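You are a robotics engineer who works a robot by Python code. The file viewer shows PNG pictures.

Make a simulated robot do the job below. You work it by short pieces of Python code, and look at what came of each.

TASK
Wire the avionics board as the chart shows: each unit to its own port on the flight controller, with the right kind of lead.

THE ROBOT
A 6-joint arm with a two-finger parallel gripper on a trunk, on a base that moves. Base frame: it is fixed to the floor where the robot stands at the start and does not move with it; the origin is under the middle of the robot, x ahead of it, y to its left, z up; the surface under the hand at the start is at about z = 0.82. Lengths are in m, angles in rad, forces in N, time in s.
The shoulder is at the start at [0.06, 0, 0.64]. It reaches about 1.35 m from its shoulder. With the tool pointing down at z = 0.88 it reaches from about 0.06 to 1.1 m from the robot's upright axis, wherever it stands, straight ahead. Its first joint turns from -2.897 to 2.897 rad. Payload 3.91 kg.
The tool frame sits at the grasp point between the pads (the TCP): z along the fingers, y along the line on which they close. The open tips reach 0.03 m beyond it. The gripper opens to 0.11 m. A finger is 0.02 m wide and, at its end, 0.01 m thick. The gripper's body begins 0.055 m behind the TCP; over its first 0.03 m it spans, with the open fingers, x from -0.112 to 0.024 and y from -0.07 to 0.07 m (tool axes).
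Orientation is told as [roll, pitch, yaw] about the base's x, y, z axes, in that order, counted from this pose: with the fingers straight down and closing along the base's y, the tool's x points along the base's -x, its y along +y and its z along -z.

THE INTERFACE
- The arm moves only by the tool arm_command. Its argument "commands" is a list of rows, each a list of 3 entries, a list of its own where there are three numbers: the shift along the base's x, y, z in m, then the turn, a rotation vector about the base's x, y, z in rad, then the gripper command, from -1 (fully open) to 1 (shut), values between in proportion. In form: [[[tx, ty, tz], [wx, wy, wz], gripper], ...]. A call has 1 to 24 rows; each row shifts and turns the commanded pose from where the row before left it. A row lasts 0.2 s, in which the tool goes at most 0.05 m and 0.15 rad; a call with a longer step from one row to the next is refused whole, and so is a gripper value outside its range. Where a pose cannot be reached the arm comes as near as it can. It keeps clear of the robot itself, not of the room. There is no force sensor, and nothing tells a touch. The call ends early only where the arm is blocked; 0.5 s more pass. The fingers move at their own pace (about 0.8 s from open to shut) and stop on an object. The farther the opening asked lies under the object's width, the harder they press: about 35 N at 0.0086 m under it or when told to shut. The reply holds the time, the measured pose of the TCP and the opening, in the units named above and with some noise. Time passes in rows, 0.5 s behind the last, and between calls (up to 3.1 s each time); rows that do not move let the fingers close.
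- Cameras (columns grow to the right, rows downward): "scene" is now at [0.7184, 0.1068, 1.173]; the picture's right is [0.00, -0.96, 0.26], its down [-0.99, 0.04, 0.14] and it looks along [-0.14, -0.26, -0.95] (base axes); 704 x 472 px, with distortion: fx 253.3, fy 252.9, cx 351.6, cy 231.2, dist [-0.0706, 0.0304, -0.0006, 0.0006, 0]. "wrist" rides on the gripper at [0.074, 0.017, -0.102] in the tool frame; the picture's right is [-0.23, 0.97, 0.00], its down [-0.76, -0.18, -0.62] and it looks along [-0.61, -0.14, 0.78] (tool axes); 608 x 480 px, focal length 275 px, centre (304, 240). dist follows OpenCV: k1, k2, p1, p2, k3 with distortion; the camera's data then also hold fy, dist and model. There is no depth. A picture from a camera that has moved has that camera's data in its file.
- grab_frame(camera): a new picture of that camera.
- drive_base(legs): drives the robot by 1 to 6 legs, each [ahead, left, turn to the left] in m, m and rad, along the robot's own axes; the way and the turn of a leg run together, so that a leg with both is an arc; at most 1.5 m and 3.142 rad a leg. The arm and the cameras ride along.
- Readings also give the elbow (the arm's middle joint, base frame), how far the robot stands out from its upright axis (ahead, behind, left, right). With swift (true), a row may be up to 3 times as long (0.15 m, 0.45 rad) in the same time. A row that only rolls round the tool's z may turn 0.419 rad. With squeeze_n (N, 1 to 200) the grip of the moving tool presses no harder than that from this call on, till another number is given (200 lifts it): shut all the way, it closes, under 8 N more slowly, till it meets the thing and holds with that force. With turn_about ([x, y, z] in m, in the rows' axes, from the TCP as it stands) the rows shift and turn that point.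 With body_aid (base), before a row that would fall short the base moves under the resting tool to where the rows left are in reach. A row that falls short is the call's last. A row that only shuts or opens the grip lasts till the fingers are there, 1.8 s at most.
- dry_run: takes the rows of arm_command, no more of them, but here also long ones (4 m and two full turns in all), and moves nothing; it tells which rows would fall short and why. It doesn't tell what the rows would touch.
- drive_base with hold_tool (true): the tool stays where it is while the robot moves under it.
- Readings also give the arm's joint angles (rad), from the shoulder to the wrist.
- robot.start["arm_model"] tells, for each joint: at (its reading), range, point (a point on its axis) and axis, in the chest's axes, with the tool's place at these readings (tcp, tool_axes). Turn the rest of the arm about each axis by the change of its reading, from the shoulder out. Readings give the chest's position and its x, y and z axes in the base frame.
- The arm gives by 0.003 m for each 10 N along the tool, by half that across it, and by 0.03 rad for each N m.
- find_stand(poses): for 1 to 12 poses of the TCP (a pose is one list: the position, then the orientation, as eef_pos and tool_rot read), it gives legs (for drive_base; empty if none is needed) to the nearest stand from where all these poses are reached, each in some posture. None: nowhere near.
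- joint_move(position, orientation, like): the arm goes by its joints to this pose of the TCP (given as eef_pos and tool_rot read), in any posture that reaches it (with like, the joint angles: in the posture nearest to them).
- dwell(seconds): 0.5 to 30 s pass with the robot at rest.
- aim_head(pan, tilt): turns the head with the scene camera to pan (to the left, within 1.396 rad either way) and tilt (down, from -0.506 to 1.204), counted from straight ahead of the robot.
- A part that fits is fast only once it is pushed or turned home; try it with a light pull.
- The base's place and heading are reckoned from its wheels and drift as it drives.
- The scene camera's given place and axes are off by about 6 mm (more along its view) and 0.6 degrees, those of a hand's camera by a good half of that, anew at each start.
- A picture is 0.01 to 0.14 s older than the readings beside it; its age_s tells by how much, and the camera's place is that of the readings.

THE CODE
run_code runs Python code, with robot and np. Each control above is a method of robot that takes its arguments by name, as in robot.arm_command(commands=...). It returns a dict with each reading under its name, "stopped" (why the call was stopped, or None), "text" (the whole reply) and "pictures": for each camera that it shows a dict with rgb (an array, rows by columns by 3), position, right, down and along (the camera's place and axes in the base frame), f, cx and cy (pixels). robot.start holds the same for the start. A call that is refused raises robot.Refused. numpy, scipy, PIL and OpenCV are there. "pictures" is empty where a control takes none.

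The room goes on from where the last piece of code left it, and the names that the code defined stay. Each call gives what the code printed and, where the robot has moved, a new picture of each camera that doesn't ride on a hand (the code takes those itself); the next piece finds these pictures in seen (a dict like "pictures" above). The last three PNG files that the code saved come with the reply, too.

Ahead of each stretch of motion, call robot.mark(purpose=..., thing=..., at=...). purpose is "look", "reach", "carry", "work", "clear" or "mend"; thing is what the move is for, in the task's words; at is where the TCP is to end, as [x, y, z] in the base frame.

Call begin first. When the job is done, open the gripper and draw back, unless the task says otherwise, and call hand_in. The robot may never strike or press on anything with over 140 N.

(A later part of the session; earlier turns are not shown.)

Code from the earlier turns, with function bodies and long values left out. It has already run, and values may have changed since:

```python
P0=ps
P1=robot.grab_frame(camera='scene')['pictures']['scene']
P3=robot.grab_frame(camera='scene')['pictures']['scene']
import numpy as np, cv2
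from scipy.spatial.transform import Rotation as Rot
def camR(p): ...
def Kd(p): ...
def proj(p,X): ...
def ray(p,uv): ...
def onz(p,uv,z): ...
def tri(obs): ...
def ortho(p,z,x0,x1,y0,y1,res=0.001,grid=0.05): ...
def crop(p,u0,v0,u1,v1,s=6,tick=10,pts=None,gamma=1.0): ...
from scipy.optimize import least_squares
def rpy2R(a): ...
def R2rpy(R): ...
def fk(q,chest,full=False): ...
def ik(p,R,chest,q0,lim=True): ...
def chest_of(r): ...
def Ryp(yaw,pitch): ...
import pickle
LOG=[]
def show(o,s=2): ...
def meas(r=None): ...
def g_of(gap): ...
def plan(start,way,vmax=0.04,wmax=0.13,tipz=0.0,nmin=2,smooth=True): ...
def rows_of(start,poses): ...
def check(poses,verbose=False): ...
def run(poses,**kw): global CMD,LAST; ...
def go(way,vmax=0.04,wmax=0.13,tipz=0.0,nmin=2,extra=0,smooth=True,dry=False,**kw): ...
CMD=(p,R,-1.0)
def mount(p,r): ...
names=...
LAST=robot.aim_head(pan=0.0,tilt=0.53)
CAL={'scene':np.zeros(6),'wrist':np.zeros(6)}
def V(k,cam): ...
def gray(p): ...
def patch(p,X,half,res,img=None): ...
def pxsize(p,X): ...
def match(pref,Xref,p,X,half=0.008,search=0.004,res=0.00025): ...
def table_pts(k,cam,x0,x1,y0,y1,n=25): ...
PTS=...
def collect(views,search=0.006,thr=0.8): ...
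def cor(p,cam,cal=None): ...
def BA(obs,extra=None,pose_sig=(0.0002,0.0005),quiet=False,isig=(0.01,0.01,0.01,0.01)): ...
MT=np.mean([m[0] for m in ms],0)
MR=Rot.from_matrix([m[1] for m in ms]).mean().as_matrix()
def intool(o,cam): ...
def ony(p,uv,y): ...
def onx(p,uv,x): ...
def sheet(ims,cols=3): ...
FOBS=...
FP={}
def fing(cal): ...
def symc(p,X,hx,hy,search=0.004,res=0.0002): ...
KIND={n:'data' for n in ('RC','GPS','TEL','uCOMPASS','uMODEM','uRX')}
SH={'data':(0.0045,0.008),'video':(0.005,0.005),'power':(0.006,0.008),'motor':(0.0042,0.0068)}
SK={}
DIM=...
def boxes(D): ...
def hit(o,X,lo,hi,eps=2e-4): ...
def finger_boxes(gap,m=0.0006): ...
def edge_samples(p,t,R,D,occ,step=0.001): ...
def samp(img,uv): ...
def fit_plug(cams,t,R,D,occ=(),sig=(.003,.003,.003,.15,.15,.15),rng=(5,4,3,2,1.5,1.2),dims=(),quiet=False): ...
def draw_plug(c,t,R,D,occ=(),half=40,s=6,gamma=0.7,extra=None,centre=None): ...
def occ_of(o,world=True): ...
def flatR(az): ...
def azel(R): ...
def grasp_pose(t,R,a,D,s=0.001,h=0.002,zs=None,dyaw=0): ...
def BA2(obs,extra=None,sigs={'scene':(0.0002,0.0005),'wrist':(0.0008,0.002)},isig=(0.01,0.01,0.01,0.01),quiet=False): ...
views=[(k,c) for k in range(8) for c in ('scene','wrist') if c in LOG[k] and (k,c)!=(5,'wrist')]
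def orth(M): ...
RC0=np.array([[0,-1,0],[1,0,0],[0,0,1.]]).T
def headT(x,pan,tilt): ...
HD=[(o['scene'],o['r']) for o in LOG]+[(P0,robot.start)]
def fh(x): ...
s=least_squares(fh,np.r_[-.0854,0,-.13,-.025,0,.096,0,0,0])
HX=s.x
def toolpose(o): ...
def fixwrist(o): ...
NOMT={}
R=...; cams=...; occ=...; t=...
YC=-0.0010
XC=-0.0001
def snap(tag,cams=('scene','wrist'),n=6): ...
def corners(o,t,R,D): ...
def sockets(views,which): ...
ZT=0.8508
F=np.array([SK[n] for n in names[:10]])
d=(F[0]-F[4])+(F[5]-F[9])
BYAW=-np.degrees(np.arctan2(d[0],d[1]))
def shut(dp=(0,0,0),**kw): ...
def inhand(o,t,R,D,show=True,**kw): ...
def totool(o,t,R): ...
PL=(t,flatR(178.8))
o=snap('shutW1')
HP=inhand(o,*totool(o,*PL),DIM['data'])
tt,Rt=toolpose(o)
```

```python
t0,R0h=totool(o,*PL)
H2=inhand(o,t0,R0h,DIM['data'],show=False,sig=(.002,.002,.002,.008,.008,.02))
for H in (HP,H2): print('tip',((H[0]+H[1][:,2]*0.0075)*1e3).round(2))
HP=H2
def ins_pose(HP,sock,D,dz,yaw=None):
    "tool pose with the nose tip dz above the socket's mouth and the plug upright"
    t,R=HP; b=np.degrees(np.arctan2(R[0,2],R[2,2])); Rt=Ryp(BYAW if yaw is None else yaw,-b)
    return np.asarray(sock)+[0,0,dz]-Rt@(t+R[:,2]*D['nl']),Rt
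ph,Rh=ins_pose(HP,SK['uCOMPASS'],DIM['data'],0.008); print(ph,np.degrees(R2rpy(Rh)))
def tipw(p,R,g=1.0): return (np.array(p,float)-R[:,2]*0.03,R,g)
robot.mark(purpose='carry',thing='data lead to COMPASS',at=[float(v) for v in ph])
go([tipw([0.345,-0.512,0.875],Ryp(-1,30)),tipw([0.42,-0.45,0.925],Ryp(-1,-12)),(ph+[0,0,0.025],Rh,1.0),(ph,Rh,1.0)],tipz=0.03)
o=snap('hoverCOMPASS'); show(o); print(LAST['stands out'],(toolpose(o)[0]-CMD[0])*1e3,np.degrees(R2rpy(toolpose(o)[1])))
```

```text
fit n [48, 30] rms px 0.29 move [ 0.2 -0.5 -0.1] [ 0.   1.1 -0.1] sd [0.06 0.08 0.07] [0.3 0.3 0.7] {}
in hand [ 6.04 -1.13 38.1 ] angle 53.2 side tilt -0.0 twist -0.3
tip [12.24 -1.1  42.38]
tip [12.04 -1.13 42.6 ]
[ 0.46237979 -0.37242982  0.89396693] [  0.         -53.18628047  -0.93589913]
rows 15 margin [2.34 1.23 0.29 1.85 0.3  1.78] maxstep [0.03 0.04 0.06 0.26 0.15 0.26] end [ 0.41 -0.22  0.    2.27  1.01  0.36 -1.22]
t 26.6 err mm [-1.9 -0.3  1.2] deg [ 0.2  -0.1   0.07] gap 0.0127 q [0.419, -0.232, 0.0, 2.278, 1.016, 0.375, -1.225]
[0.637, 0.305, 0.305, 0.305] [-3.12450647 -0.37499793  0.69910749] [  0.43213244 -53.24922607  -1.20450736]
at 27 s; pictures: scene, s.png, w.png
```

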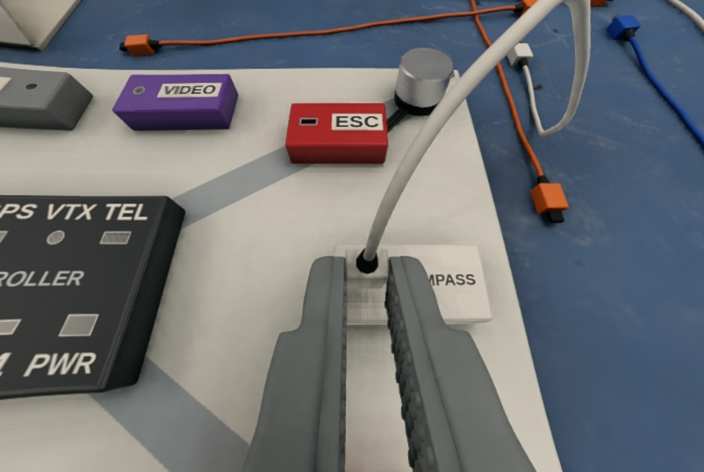

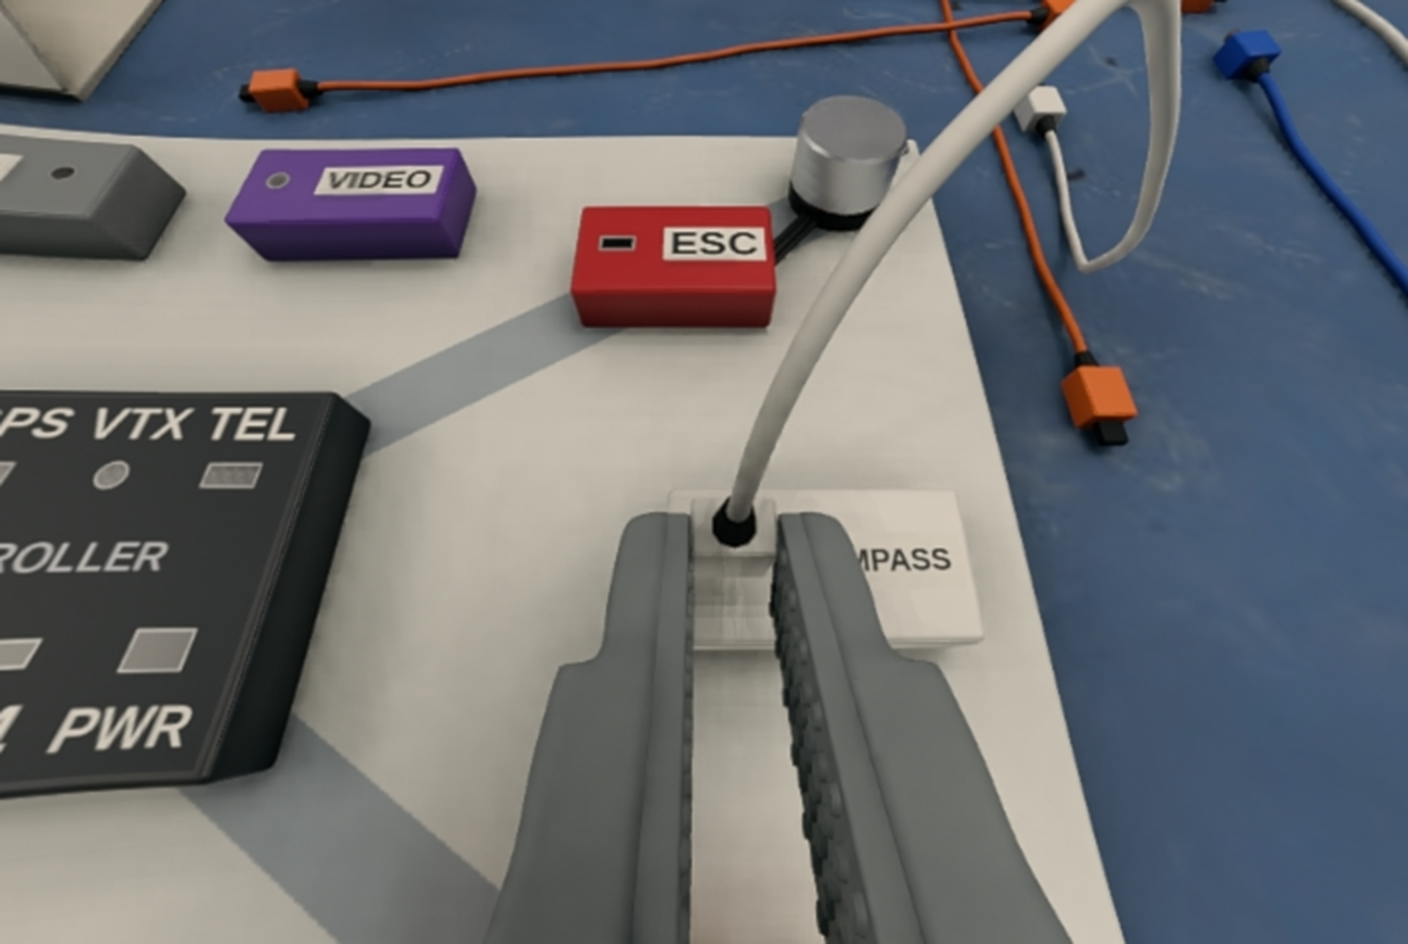

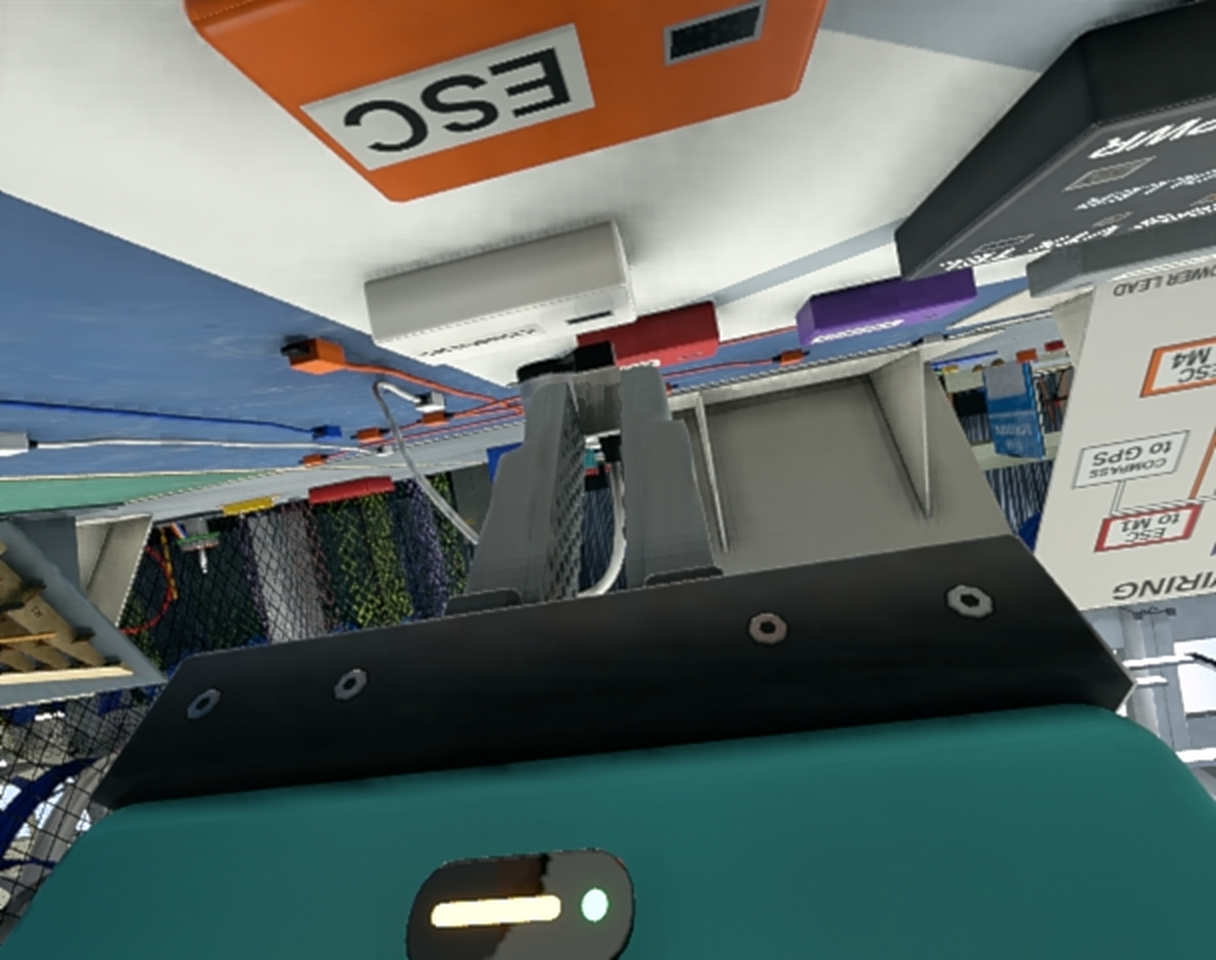

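```python
def locate(k,cam='scene',thr=0.85):
    "offset of the label patches as seen in this view, against the map"
    p=V(k,cam); out=[]
    for P in PTS:
        if P['kind']!='top' or P.get('n',0)<3 or pxsize(p,P['X'])>0.002: continue
        pr=V(*P['ref']); m=match(pr,onz(pr,[P['uv']],P['X'][2])[0],p,P['X'],P['half'],0.003)
        if m and m[1]>thr: out.append(np.r_[P['X'][:2],(m[2]-P['X'])[:2]])
    return np.array(out)
print((locate(9)*1e3).round(1))
views=[(k,c) for k in range(10) for c in ('scene','wrist') if c in LOG[k] and (k,c)!=(5,'wrist') and k!=8]
obs=collect(views,0.003)
DP=BA2(obs,extra=fing,sigs={'scene':(0.00005,0.0002),'wrist':(0.0001,0.0005)},quiet=True); print((FP['th']*1e3).round(2),DP[9,'scene']*1e3)
print((locate(9)*1e3).round(1))
HP=inhand(o,*HP,DIM['data'],show=False,sig=(.002,.002,.002,.008,.015,.02))
SR={'data':(0.0034,0.0068),'motor':(0.0029,0.0052),'power':(0.0045,0.0064),'video':(0.0037,0.0037)}
def sockpts(n):
    a,b=SR[KIND[n]]
    if KIND[n]=='video': th=np.linspace(0,6.28,24); L=np.c_[a*np.cos(th),a*np.sin(th),0*th]
    else: L=np.array([[x,y,0] for x in (-a,a) for y in np.linspace(-b,b,9)]+[[x,y,0] for y in (-b,b) for x in np.linspace(-a,a,4)])
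    return SK[n]+L@Rot.from_euler('z',BYAW,degrees=True).as_matrix().T
def status(o,HP,n,D,pic=True):
    tt,Rt=toolpose(o); t=tt+Rt@HP[0]; R=Rt@HP[1]; e=t+R[:,2]*D['nl']-SK[n]
    print('tip - socket mm',(e*1e3).round(2),'axis lean deg',np.degrees(R[:2,2]).round(1),'yaw %.1f'%(np.degrees(np.arctan(-R[0,1]/R[1,1]))-BYAW))
    if pic:
        cams=[cor(o[c],c) for c in ('wrist','scene')]; occ=occ_of(o)
        sheet([draw_plug(cams[0],t,R,D,occ,37,8,extra=sockpts(n),centre=t),draw_plug(cams[1],t,R,D,occ,60,5,extra=sockpts(n))],2).save('a.png')
    return e
sockets(views,['uCOMPASS'])
e=status(o,HP,'uCOMPASS',DIM['data'])
```

```text
[[ 525.7 -226.    -0.1   -0.5]
 [ 525.3 -254.6   -0.1   -0.3]
 [ 491.2 -234.2    0.    -0.4]
 [ 456.5 -253.7    0.1   -0.4]
 [ 615.6 -255.2   -0.3   -0.4]
 [ 615.8 -274.8   -0.4   -0.3]
 [ 583.8 -373.5   -0.1   -0. ]
 [ 488.3 -414.4   -0.    -0.2]]
cost 213.6 379
scene [-4.91  1.35 -0.88] [ 0.656  0.506 -0.063] [ 0.002 -0.596 -0.311  0.   ] sd [0.16 0.11 0.11] [0.027 0.018 0.013] [0.051 0.119 0.157 0.   ]
wrist [ 0.4  -2.58 -1.57] [-0.201 -0.02  -0.138] [ 0.234 -0.662 -0.161  0.   ] sd [0.2  0.19 0.31] [0.047 0.029 0.022] [0.116 0.217 0.263 0.001]
table z 0.8205 top z 0.8507 0.0002
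[ 9.58  0.93 29.23 -0.34 -1.03] [-0.0012696   0.04142518  0.01466224  0.08909656 -0.02390037  0.05700263]
[[ 525.9 -226.    -0.    -0.1]
 [ 525.5 -254.6   -0.    -0.1]
 [ 491.5 -234.2    0.    -0.1]
 [ 456.7 -253.7    0.    -0.1]
 [ 615.9 -255.2   -0.    -0.1]
 [ 616.1 -274.8   -0.1   -0.1]
 [ 584.  -373.5   -0.    -0. ]
 [ 488.5 -414.4   -0.    -0.2]]
fit n [49, 28] rms px 0.3 move [-1.3 -0.2  0.4] [ 0.2 -0.5  0.2] sd [0.1  0.11 0.08] [0.4 0.4 0.8] {}
in hand [ 5.58 -1.29 39.4 ] angle 52.7 side tilt -0.2 twist -0.1
uCOMPASS [ 489.4 -374.   850.8] 6 [0.12 0.13]
tip - socket mm [-1.9  -0.39  8.31] axis lean deg [0.5 0. ] yaw 0.2
at 27 s; pictures: a.png
```

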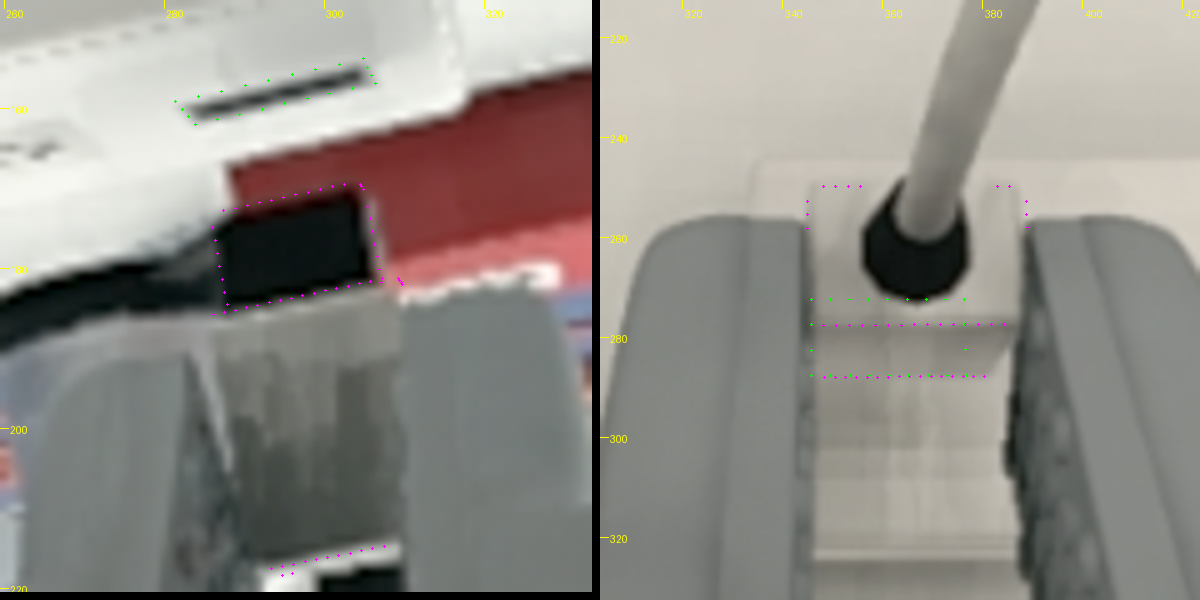

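```python
for k in (6,7,8,9):
    o_=LOG[k]; s=intool(o_,'scene'); g=o_['r']['finger_gap']
    print(k,o_['r']['head pan, tilt'],proj(s,[[XC-0.0096,YC+sg*(g/2+0.00093),0.0292] for sg in (-1,1)]).round(1).tolist(),(mount(o_['scene'],o_['r'])[0]*1e3).round(1),(Rot.from_matrix(mount(o_['scene'],o_['r'])[1]).as_rotvec()*1e3).round(1))
    t,R=toolpose(o_); p,Rm=meas(o_['r']); print('   tool-eef',((t-p)*1e3).round(1),(Rot.from_matrix(R@Rm.T).as_rotvec()*1e3).round(1))
sheet([crop(LOG[k]['scene'],295,240,435,345,5,gamma=g) for k,g in ((8,0.5),(9,1))],2).save('a.png')
sheet([crop(LOG[k]['wrist'],250,155,360,240,6,gamma=g) for k,g in ((8,1),(9,1))],2).save('b.png')
```

```text
6 [0.0, 0.532] [[421.9, 259.5], [310.6, 259.5]] [-58.7  -0.4 -33.9] [ -419.8   417.7 -1529.9]
   tool-eef [ 0.4 -0.  -0.5] [ 0.4  1.6 -1.6]
7 [0.0, 0.532] [[408.3, 259.5], [324.4, 259.6]] [-58.1  -0.6 -33.6] [ -418.9   414.3 -1530.4]
   tool-eef [-0.2 -0.1 -0.5] [ 1.5 -1.2 -2.8]
8 [0.0, 0.532] [[390.0, 259.6], [342.9, 259.6]] [-57.7   0.1 -34.9] [ -416.9   417.4 -1529.8]
   tool-eef [0.3 0.4 0.9] [-0.7 -0.5 -0.5]
9 [0.0, 0.532] [[389.5, 259.6], [343.4, 259.6]] [-56.9  -0.5 -34.7] [ -418.5   417.6 -1530.1]
   tool-eef [-1.2 -0.1 -0.5] [0.9 0.6 0.2]
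at 27 s; pictures: a.png, b.png
```

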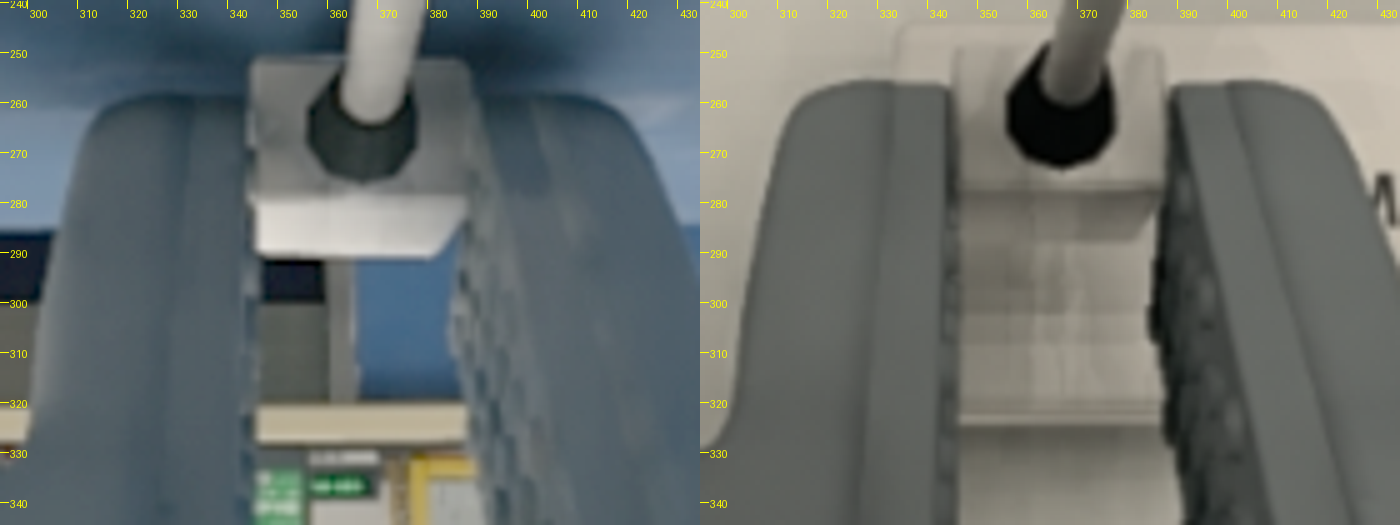

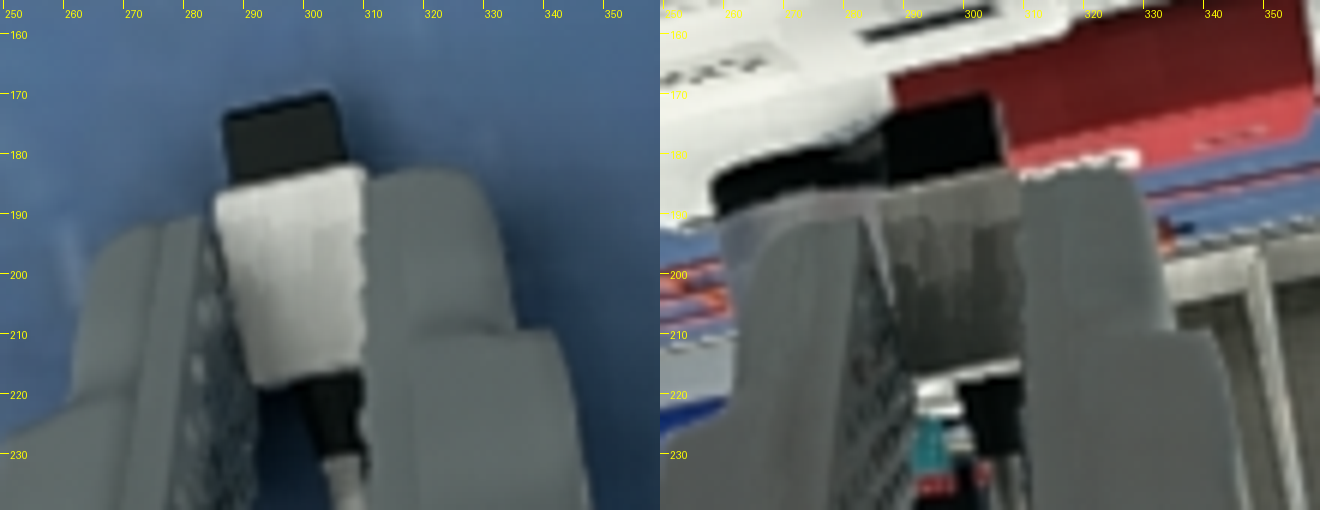

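```python
def toolpose(o):
    a,b=headT(HX,*o.get('hd',o['r']['head pan, tilt'])); p=o['scene']; R=orth(camR(p).T)@b.T
    return np.asarray(p['position'])-R@a,R
def tipedge(o):
    o2={k:v for k,v in o.items() if k!='hd'}; s=intool(o2,'scene'); g=o['r']['finger_gap']; img=np.sqrt(o['scene']['rgb'].astype(np.float32)/255)*255; out=[]
    for sg in (-1,1):
        uv=proj(s,[[XC-0.0096,YC+sg*(g/2+0.00093+d),0.0292] for d in np.linspace(0.001,0.0028,7)])
        ss=np.arange(-7,5.01,0.25); pr=samp(img,uv[:,None]+ss[None,:,None]*np.array([0,1.])).mean(0)
        gr=np.linalg.norm(pr[4:]-pr[:-4],axis=1); i=gr[1:-1].argmax()+1
        out.append((ss[2:-2][i]+0.125*(gr[i-1]-gr[i+1])/(gr[i-1]-2*gr[i]+gr[i+1]),gr[i]))
    return np.array(out)
for k in (6,7,8,9): print(k,tipedge(LOG[k]).round(2).tolist())
V0=np.mean([tipedge(LOG[k])[:,0].mean() for k in (6,7,8)])
def fixhead(o):
    pt=o['r']['head pan, tilt']
    if abs(pt[0])<0.01 and abs(pt[1]-0.532)<0.01:
        e=tipedge(o); w=e[:,1]**2; d=(e[:,0]*w).sum()/w.sum()-V0
        if abs(e[0,0]-e[1,0])>0.8: print('tip edges differ',e.round(1).tolist())
        o['hd']=(pt[0],pt[1]-d/560.); o['sag']=d
    fixwrist(o)
def snap(tag,cams=('scene','wrist'),n=6):
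    out={'tag':tag}
    for c in cams:
        fr=[robot.grab_frame(camera=c)['pictures'][c] for _ in range(n)]
        p=dict(fr[-1]); p['rgb']=np.mean([f['rgb'].astype(np.float32) for f in fr],0).round().astype(np.uint8)
        out[c]=p
    out['r']={k:v for k,v in LAST.items() if k!='pictures'}; out['cmd']=CMD
    fixhead(out); LOG.append(out); pickle.dump(out,open('log%03d.pkl'%(len(LOG)-1),'wb'))
    t,R=toolpose(out); print('#%d'%(len(LOG)-1),tag,'sag %.1f'%out.get('sag',np.nan),'tool-cmd',((t-CMD[0])*1e3).round(2),np.degrees(Rot.from_matrix(R@CMD[1].T).as_rotvec()).round(2))
    return out
fixhead(LOG[9]); o=LOG[9]
HP=inhand(o,*H2,DIM['data'],show=False,sig=(.002,.002,.002,.008,.015,.02))
e=status(o,HP,'uCOMPASS',DIM['data'],pic=False)
def nudge(dp,n=2,g=None,dR=None,**kw):
    p0,R,g0=CMD; g=g0 if g is None else g; dp=np.array(dp,float)
    return run([(p0+dp*(i+1)/n,R if dR is None else Rot.from_rotvec(np.array(dR)*(i+1)/n).as_matrix()@R,g) for i in range(n)],**kw)
robot.mark(purpose='carry',thing='data lead to COMPASS',at=[float(v) for v in CMD[0]-e-[0,0,0.008]])
nudge(-e+[0,0,0.0015])
o=snap('mouthCOMPASS'); e=status(o,HP,'uCOMPASS',DIM['data'])
```

```text
6 [[-0.79, 9.0], [-1.35, 55.34]]
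7 [[-1.06, 48.28], [-1.12, 37.89]]
8 [[-1.13, 9.6], [-1.12, 20.09]]
9 [[-3.35, 55.46], [-3.39, 48.71]]
fit n [48, 29] rms px 0.31 move [-0.5 -0.1  0.3] [ 0.1 -0.3  0.3] sd [0.1  0.1  0.09] [0.3 0.4 0.8] {}
in hand [ 5.94 -1.22 38.7 ] angle 52.8 side tilt -0.2 twist -0.0
tip - socket mm [-1.96 -0.31  8.78] axis lean deg [0.6 0.1] yaw 0.1
t 27.4 err mm [-1.7 -0.9  1. ] deg [ 0.2  -0.1   0.07] gap 0.0127 q [0.415, -0.223, 0.0, 2.283, 1.047, 0.365, -1.257]
#10 mouthCOMPASS sag -2.3 tool-cmd [-1.82  0.03  1.1 ] [ 0.28 -0.28  0.07]
tip - socket mm [0.7  0.43 1.67] axis lean deg [0.6 0.1] yaw 0.1
at 27 s; pictures: scene, a.png
```

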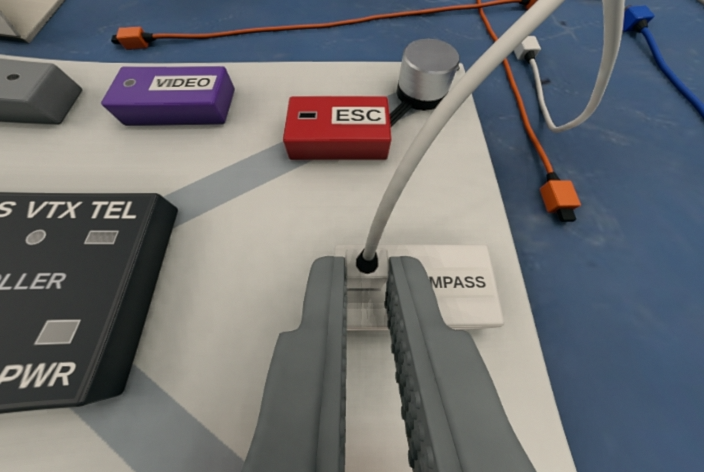

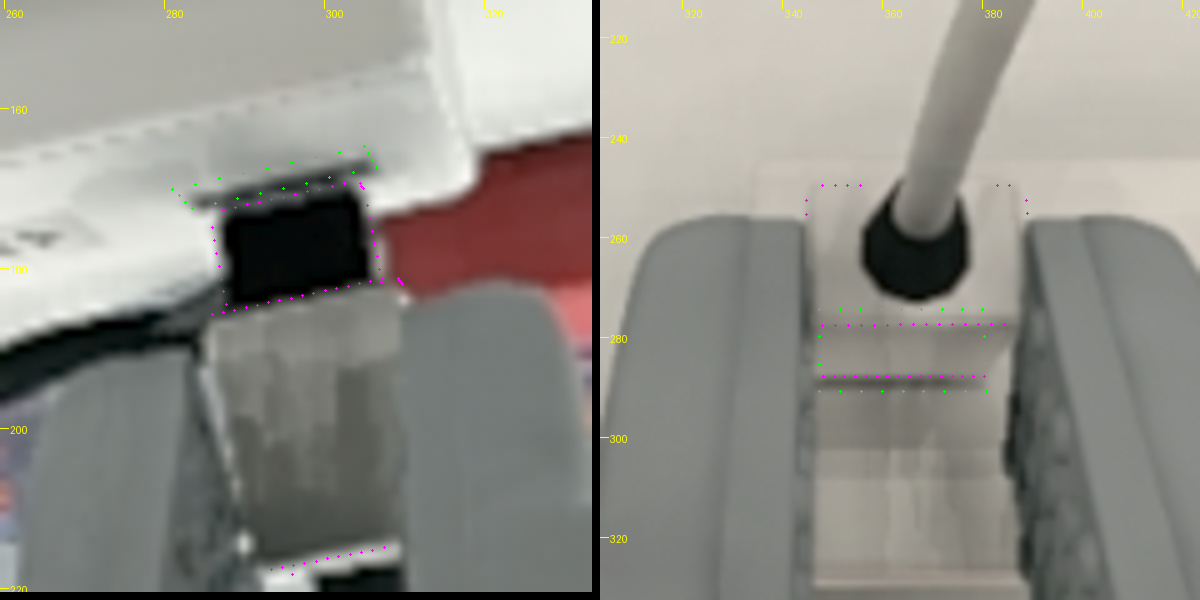

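```python
robot.mark(purpose='work',thing='data lead into COMPASS',at=[float(v) for v in CMD[0]-[0,0,0.011]])
p0,R,g=CMD
run([(p0+np.array(d),R,g) for d in ([-0.0005,-0.0003,-0.002],[-0.0005,-0.0003,-0.005],[-0.0005,-0.0003,-0.008],[-0.0005,-0.0003,-0.0102])])
o=snap('inCOMPASS'); e=status(o,HP,'uCOMPASS',DIM['data'])
```

```text
t 28.7 err mm [-1.6 -0.4  3.5] deg [ 0.2  -0.5   0.12] gap 0.0127 q [0.417, -0.218, 0.0, 2.297, 1.11, 0.356, -1.323]
#11 inCOMPASS sag -2.3 tool-cmd [-2.05  0.08  4.45] [ 0.23 -0.76  0.09]
tip - socket mm [ 0.26  0.16 -4.95] axis lean deg [1.1 0.1] yaw 0.1
at 29 s; pictures: scene, a.png
```

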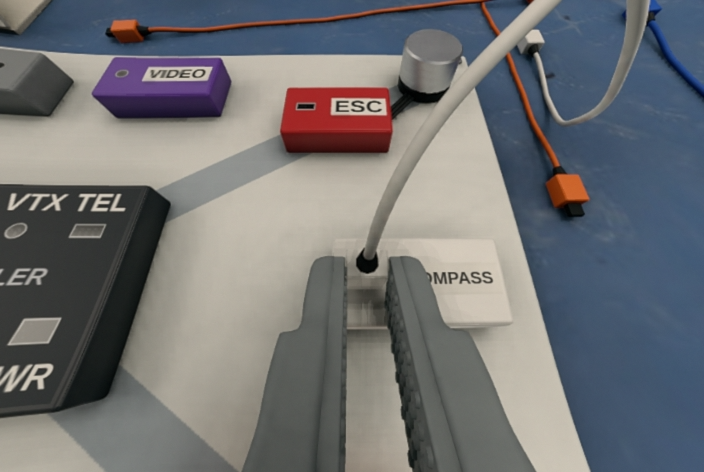

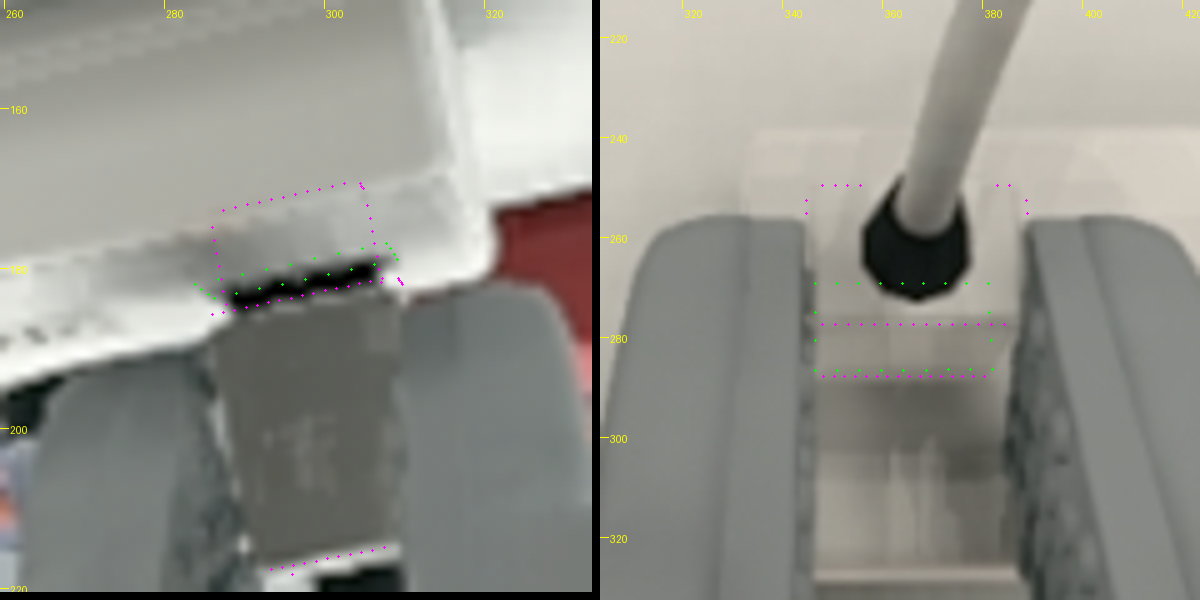

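```python
nudge([0,0,-0.005],n=2)
o=snap('inCOMPASS2'); e=status(o,HP,'uCOMPASS',DIM['data'])
```

```text
t 29.3 err mm [-2.8 -0.6  6.6] deg [ 0.19 -0.85  0.07] gap 0.0127 q [0.417, -0.215, 0.0, 2.302, 1.14, 0.353, -1.354]
#12 inCOMPASS2 sag -2.4 tool-cmd [-2.24 -0.06  6.72] [ 0.2  -1.02  0.09]
tip - socket mm [ 0.24  0.   -7.54] axis lean deg [1.4 0. ] yaw 0.1
at 29 s; pictures: scene, a.png
```

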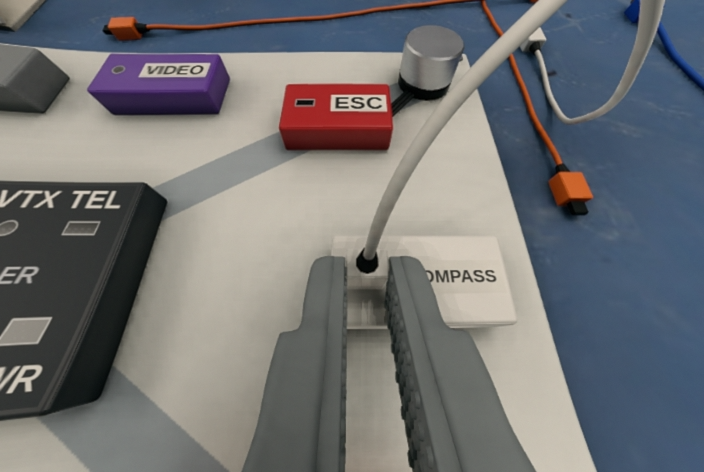

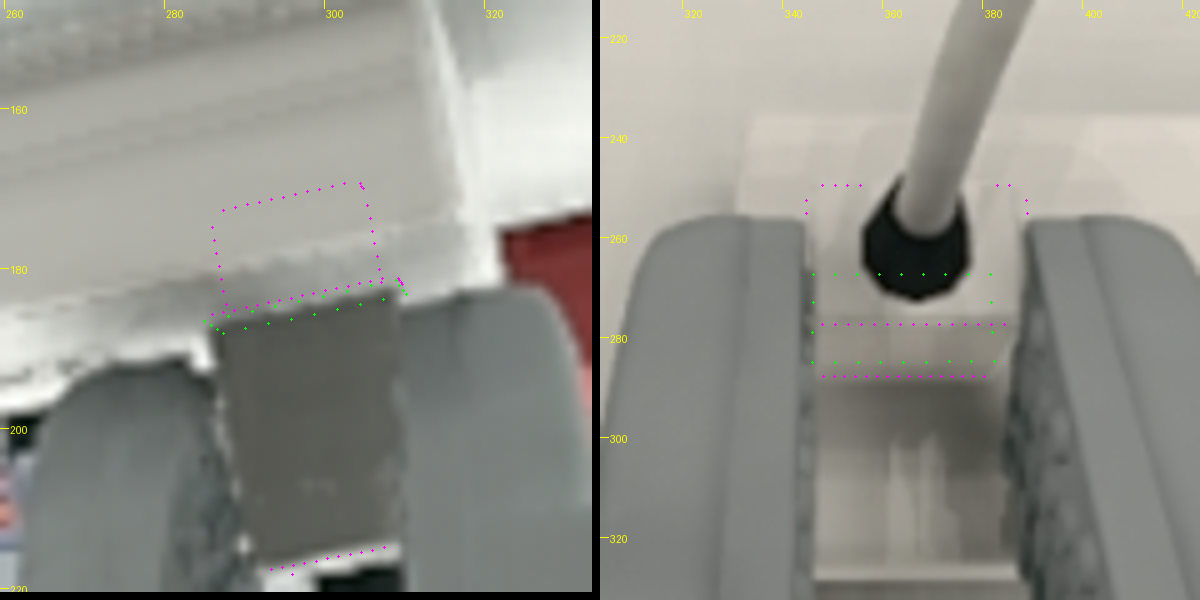

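```python
nudge([0,0,-0.003],n=1)
o=snap('inCOMPASS3'); e=status(o,HP,'uCOMPASS',DIM['data'],pic=False)
dz=(toolpose(o)[0]-CMD[0])[2]
nudge([0,0,dz-0.001+0.002],n=2)
o=snap('pullCOMPASS'); e=status(o,HP,'uCOMPASS',DIM['data'])
sheet([crop(LOG[k]['wrist'],270,165,330,205,10) for k in (-3,-2,-1)],3).save('b.png')
```

```text
t 29.9 err mm [-3.1 -0.6  9.2] deg [ 0.08 -1.3  -0.01] gap 0.0127 q [0.417, -0.215, 0.0, 2.306, 1.176, 0.347, -1.389]
#13 inCOMPASS3 sag -2.3 tool-cmd [-2.52 -0.02  9.37] [ 0.15 -1.56  0.06]
tip - socket mm [ 0.29 -0.01 -7.63] axis lean deg [ 1.9 -0. ] yaw 0.1
t 31.5 err mm [-1.1 -0.8 -0.4] deg [0.28 0.3  0.16] gap 0.0127 q [0.417, -0.215, 0.0, 2.293, 1.073, 0.361, -1.288]
#14 pullCOMPASS sag -2.4 tool-cmd [-1.66 -0.12 -0.02] [0.33 0.02 0.15]
tip - socket mm [ 0.18  0.05 -7.43] axis lean deg [0.3 0.2] yaw 0.2
at 32 s; pictures: scene, a.png, b.png
```

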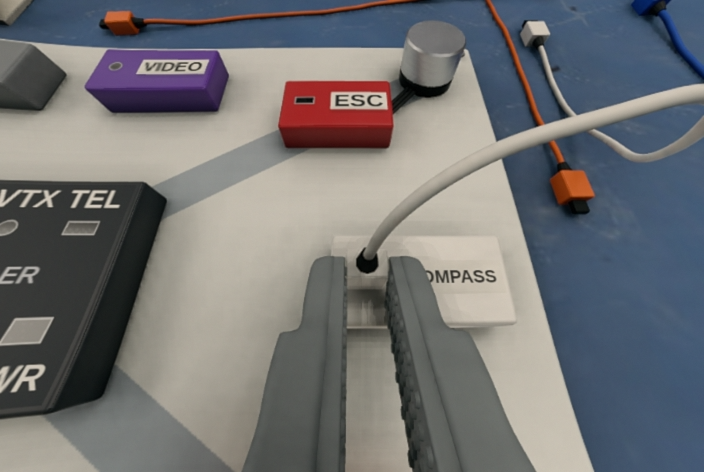

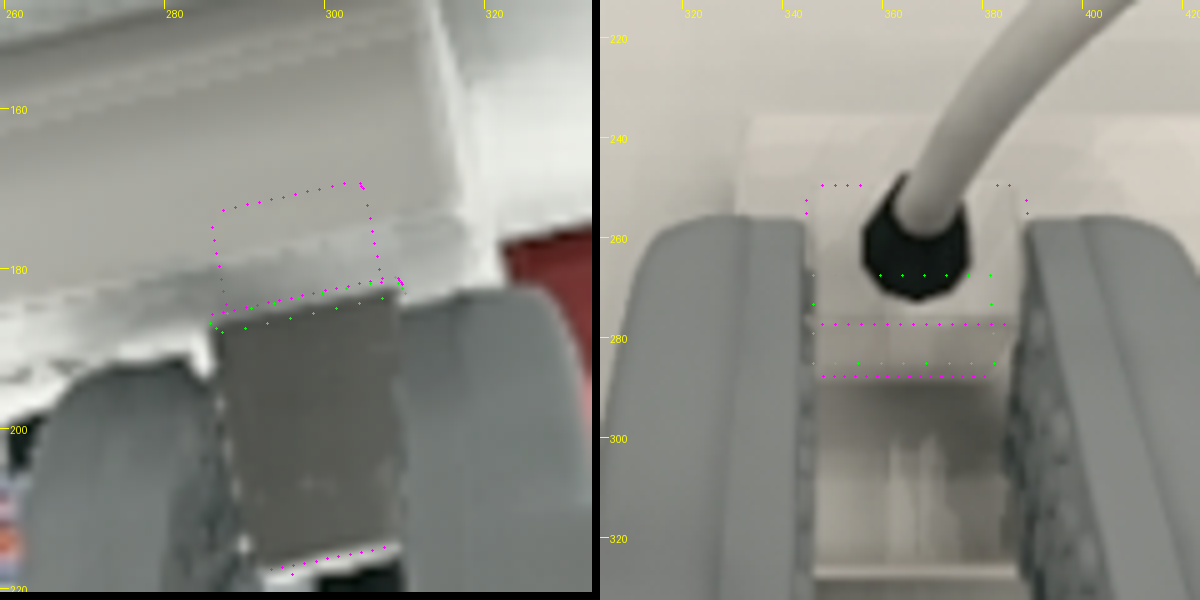

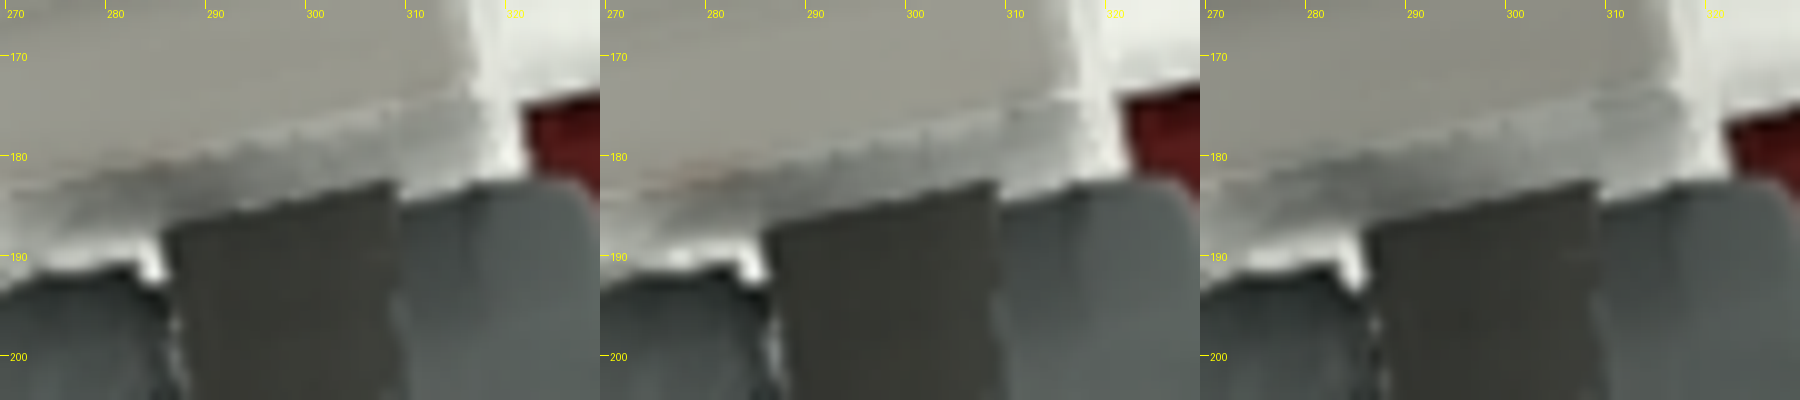

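```python
p=V(-1,'scene')
print(onz(p,[(535,30),(545,55),(556,88),(572,115),(600,135),(630,153),(655,157),(690,138)],0.825).round(3))
c=onz(p,[(535,30)],0.829)[0]
PL=fit_plug([p],np.r_[c[:2],0.826]+[0.009,0,0],flatR(0),DIM['data'],sig=(.0005,.004,.004,.2,.02,.02)); print(PL[0],azel(PL[1]))
draw_plug(p,*PL,DIM['data'],half=30,s=8).save('a.png')
show(LOG[-1],1)
```

```text
[[ 0.699 -0.526  0.825]
 [ 0.667 -0.523  0.825]
 [ 0.629 -0.519  0.825]
 [ 0.603 -0.521  0.825]
 [ 0.585 -0.532  0.825]
 [ 0.57  -0.545  0.825]
 [ 0.566 -0.558  0.825]
 [ 0.58  -0.584  0.825]]
fit n [113] rms px 0.25 move [-0.   1.9  0.5] [-1.3  0.4 -0.6] sd [0.42 0.55 0.86] [0.7 0.4 0.5] {}
[ 0.70097372 -0.52241146  0.82598044] [-1.3  0.4  0.5]
at 32 s; pictures: a.png, s.png, w.png
```

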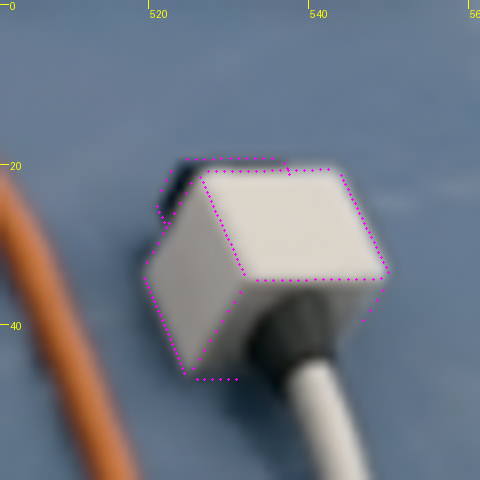

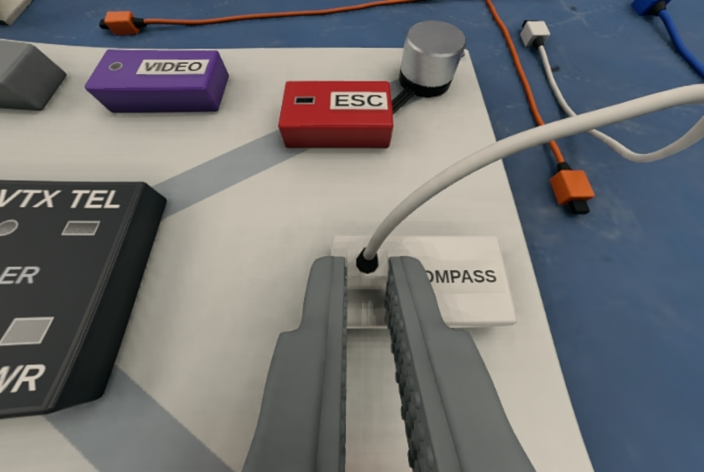

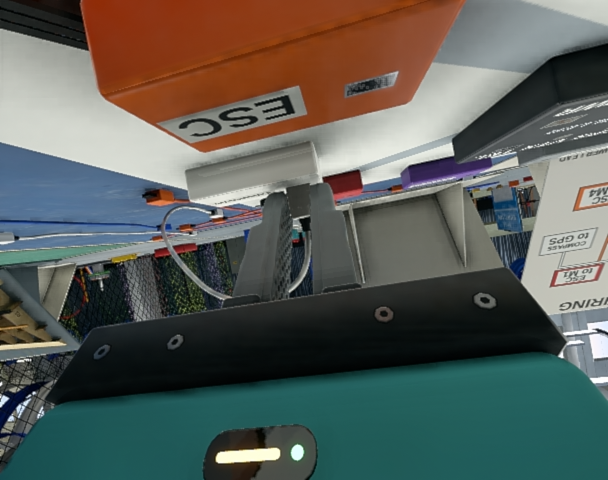

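```python
ZS=0.8207
def grasp_pose(t,R,a,D,s=0.001,h=0.002,zs=ZS,dyaw=0):
    az=np.degrees(np.arctan2(R[1,2],R[0,2])); d=np.array([np.cos(np.radians(az)),np.sin(np.radians(az)),0])
    Rt=Ryp(az+180+dyaw,a); c=t-R[:,2]*D['L']+d*s; c[2]=zs+h
    return c-Rt@np.array([-0.0097+XC,YC,0.0293]),Rt
def release(gap=0.021,up=0.035,back=0.018):
    "open, then the first waypoint out"
    p,R,_=CMD; f=R[:,2].copy(); f[2]=0; f/=np.linalg.norm(f)
    return (p,R,g_of(gap)),(p-f*back+[0,0,up],R,g_of(gap))
pg,Rg=grasp_pose(*PL,38,DIM['data']); G=g_of(0.022)
op,out=release(0.022)
robot.mark(purpose='clear',thing='data lead at COMPASS',at=[float(v) for v in out[0]])
run([op])
robot.mark(purpose='reach',thing='other plug of the data lead',at=[float(v) for v in pg])
ok=go([out,tipw([0.50,-0.41,0.97],Ryp(-45,-25),G),tipw([0.60,-0.49,0.98],Ryp(-115,5),G),(pg+[-0.008,0,0.045],Rg,G)],tipz=0.03,wmax=0.14)
o=snap('hoverW1b'); show(o,1); print(LAST['stands out'])
```

```text
t 32.1 err mm [-1.  -1.6  1.3] deg [ 0.27 -0.16  0.04] gap 0.0217 q [0.417, -0.215, 0.0, 2.292, 1.091, 0.361, -1.304]
rows 28 margin [2.38 1.2  0.27 1.77 0.5  0.59] maxstep [0.04 0.05 0.07 0.4  0.12 0.5 ] end [0.47 0.22 0.   1.71 0.45 0.64 2.41]
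t 39.1 err mm [-1.2 -0.8  0.9] deg [ 0.18  0.01 -0.21] gap 0.0217 q [0.476, 0.209, 0.0, 1.716, 0.459, 0.651, 2.41]
#15 hoverW1b sag 0.8 tool-cmd [-1.44 -1.89  2.25] [ 0.19 -0.04 -0.16]
[0.837, 0.305, 0.305, 0.396]
at 39 s; pictures: scene, s.png, w.png
```

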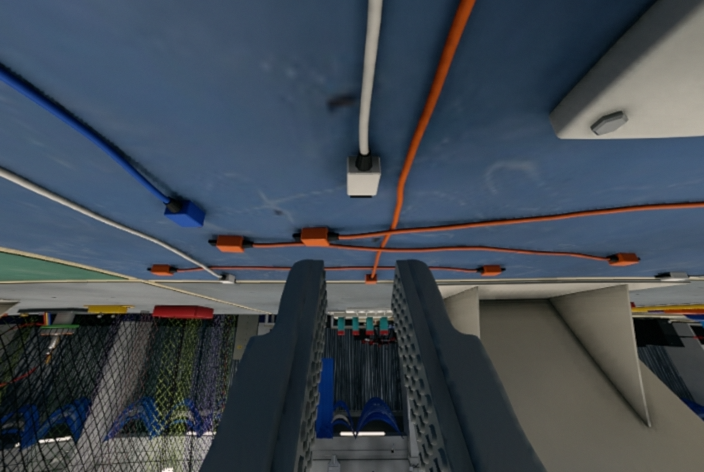

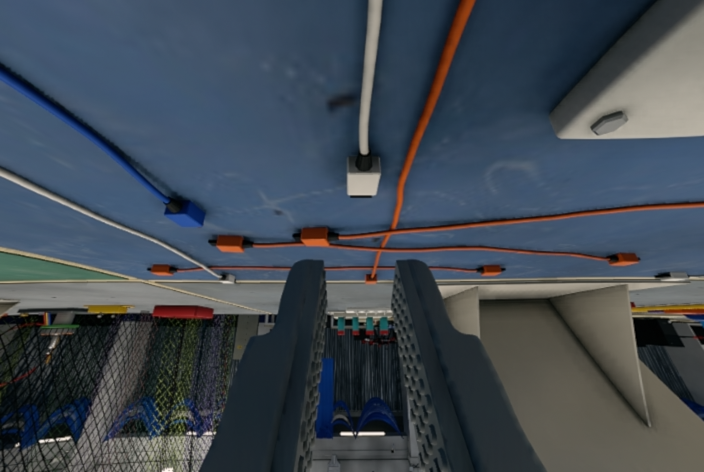

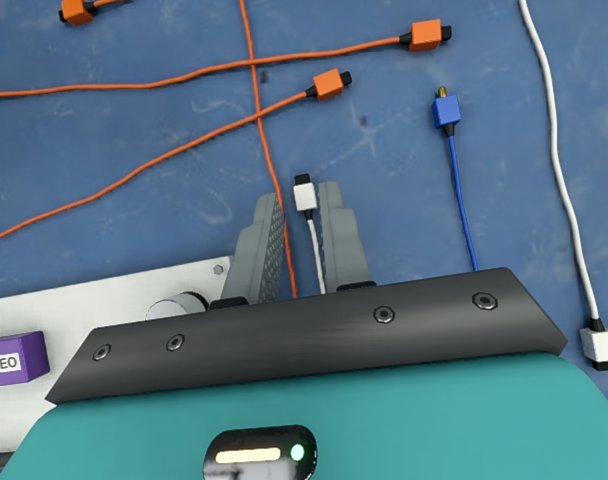

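```python
def fitworld(o,t,R,D,sig=(.001,.004,.004,.2,.02,.02),pic=True,**kw):
    cams=[cor(o[c],c) for c in ('wrist','scene')]; occ=occ_of(o)
    t,R=fit_plug(cams,t,R,D,occ,sig=sig,**kw); print('plug',(t*1e3).round(1),azel(R))
    if pic: sheet([draw_plug(cams[0],t,R,D,occ,37,6),draw_plug(cams[1],t,R,D,occ,55,4)],2).save('a.png')
    return t,R
def offs(o): return toolpose(o)[0]-o['cmd'][0]
PL=fitworld(o,*PL,DIM['data'],pic=False)
pg,Rg=grasp_pose(*PL,38,DIM['data'],s=0.001,h=0.002); pc=pg-offs(o)+[0,-0.0005,0]
robot.mark(purpose='reach',thing='other plug of the data lead',at=[float(v) for v in pg])
go([(pc+[-0.001,0,0.012],Rg,G),(pc,Rg,G)],vmax=0.015,tipz=0.025)
o=snap('graspW1b'); PL=fitworld(o,*PL,DIM['data']); corners(o,*PL,DIM['data']); print((toolpose(o)[0]-pg)*1e3)
```

```text
fit n [90, 75] rms px 0.33 move [ 0.3 -0.2  0.3] [ 5.6 -0.3  1.7] sd [0.11 0.09 0.11] [0.3 0.4 0.7] {}
plug [ 701.3 -522.3  826.3] [ 4.3  0.1 -1.1]
rows 5 margin [2.38 1.68 0.83 2.29 1.36 0.59] maxstep [0.   0.01 0.01 0.04 0.01 0.07] end [0.48 0.26 0.   1.74 0.57 0.63 2.21]
t 40.5 err mm [-1.1  1.   0.9] deg [ 0.4   0.1  -0.26] gap 0.0217 q [0.485, 0.258, 0.0, 1.74, 0.579, 0.637, 2.211]
tip edges differ [[-0.4, 18.2], [4.1, 14.8]]
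#16 graspW1b sag 2.5 tool-cmd [-1.42 -0.17  3.03] [ 0.41 -0.18 -0.27]
fit n [90, 66] rms px 0.34 move [-0.2 -0.   0.6] [ 0.8  1.8 -0.5] sd [0.06 0.09 0.08] [0.4 0.3 0.5] {}
plug [ 701.9 -522.2  826.1] [ 5.1  1.9 -0.6]
c1: s 0.6 depth 6.5 side -1.6 | c2 behind front 1.8 | z of c1 823.5
[0.01348421 1.22673935 0.78072115]
at 41 s; pictures: scene, a.png
```

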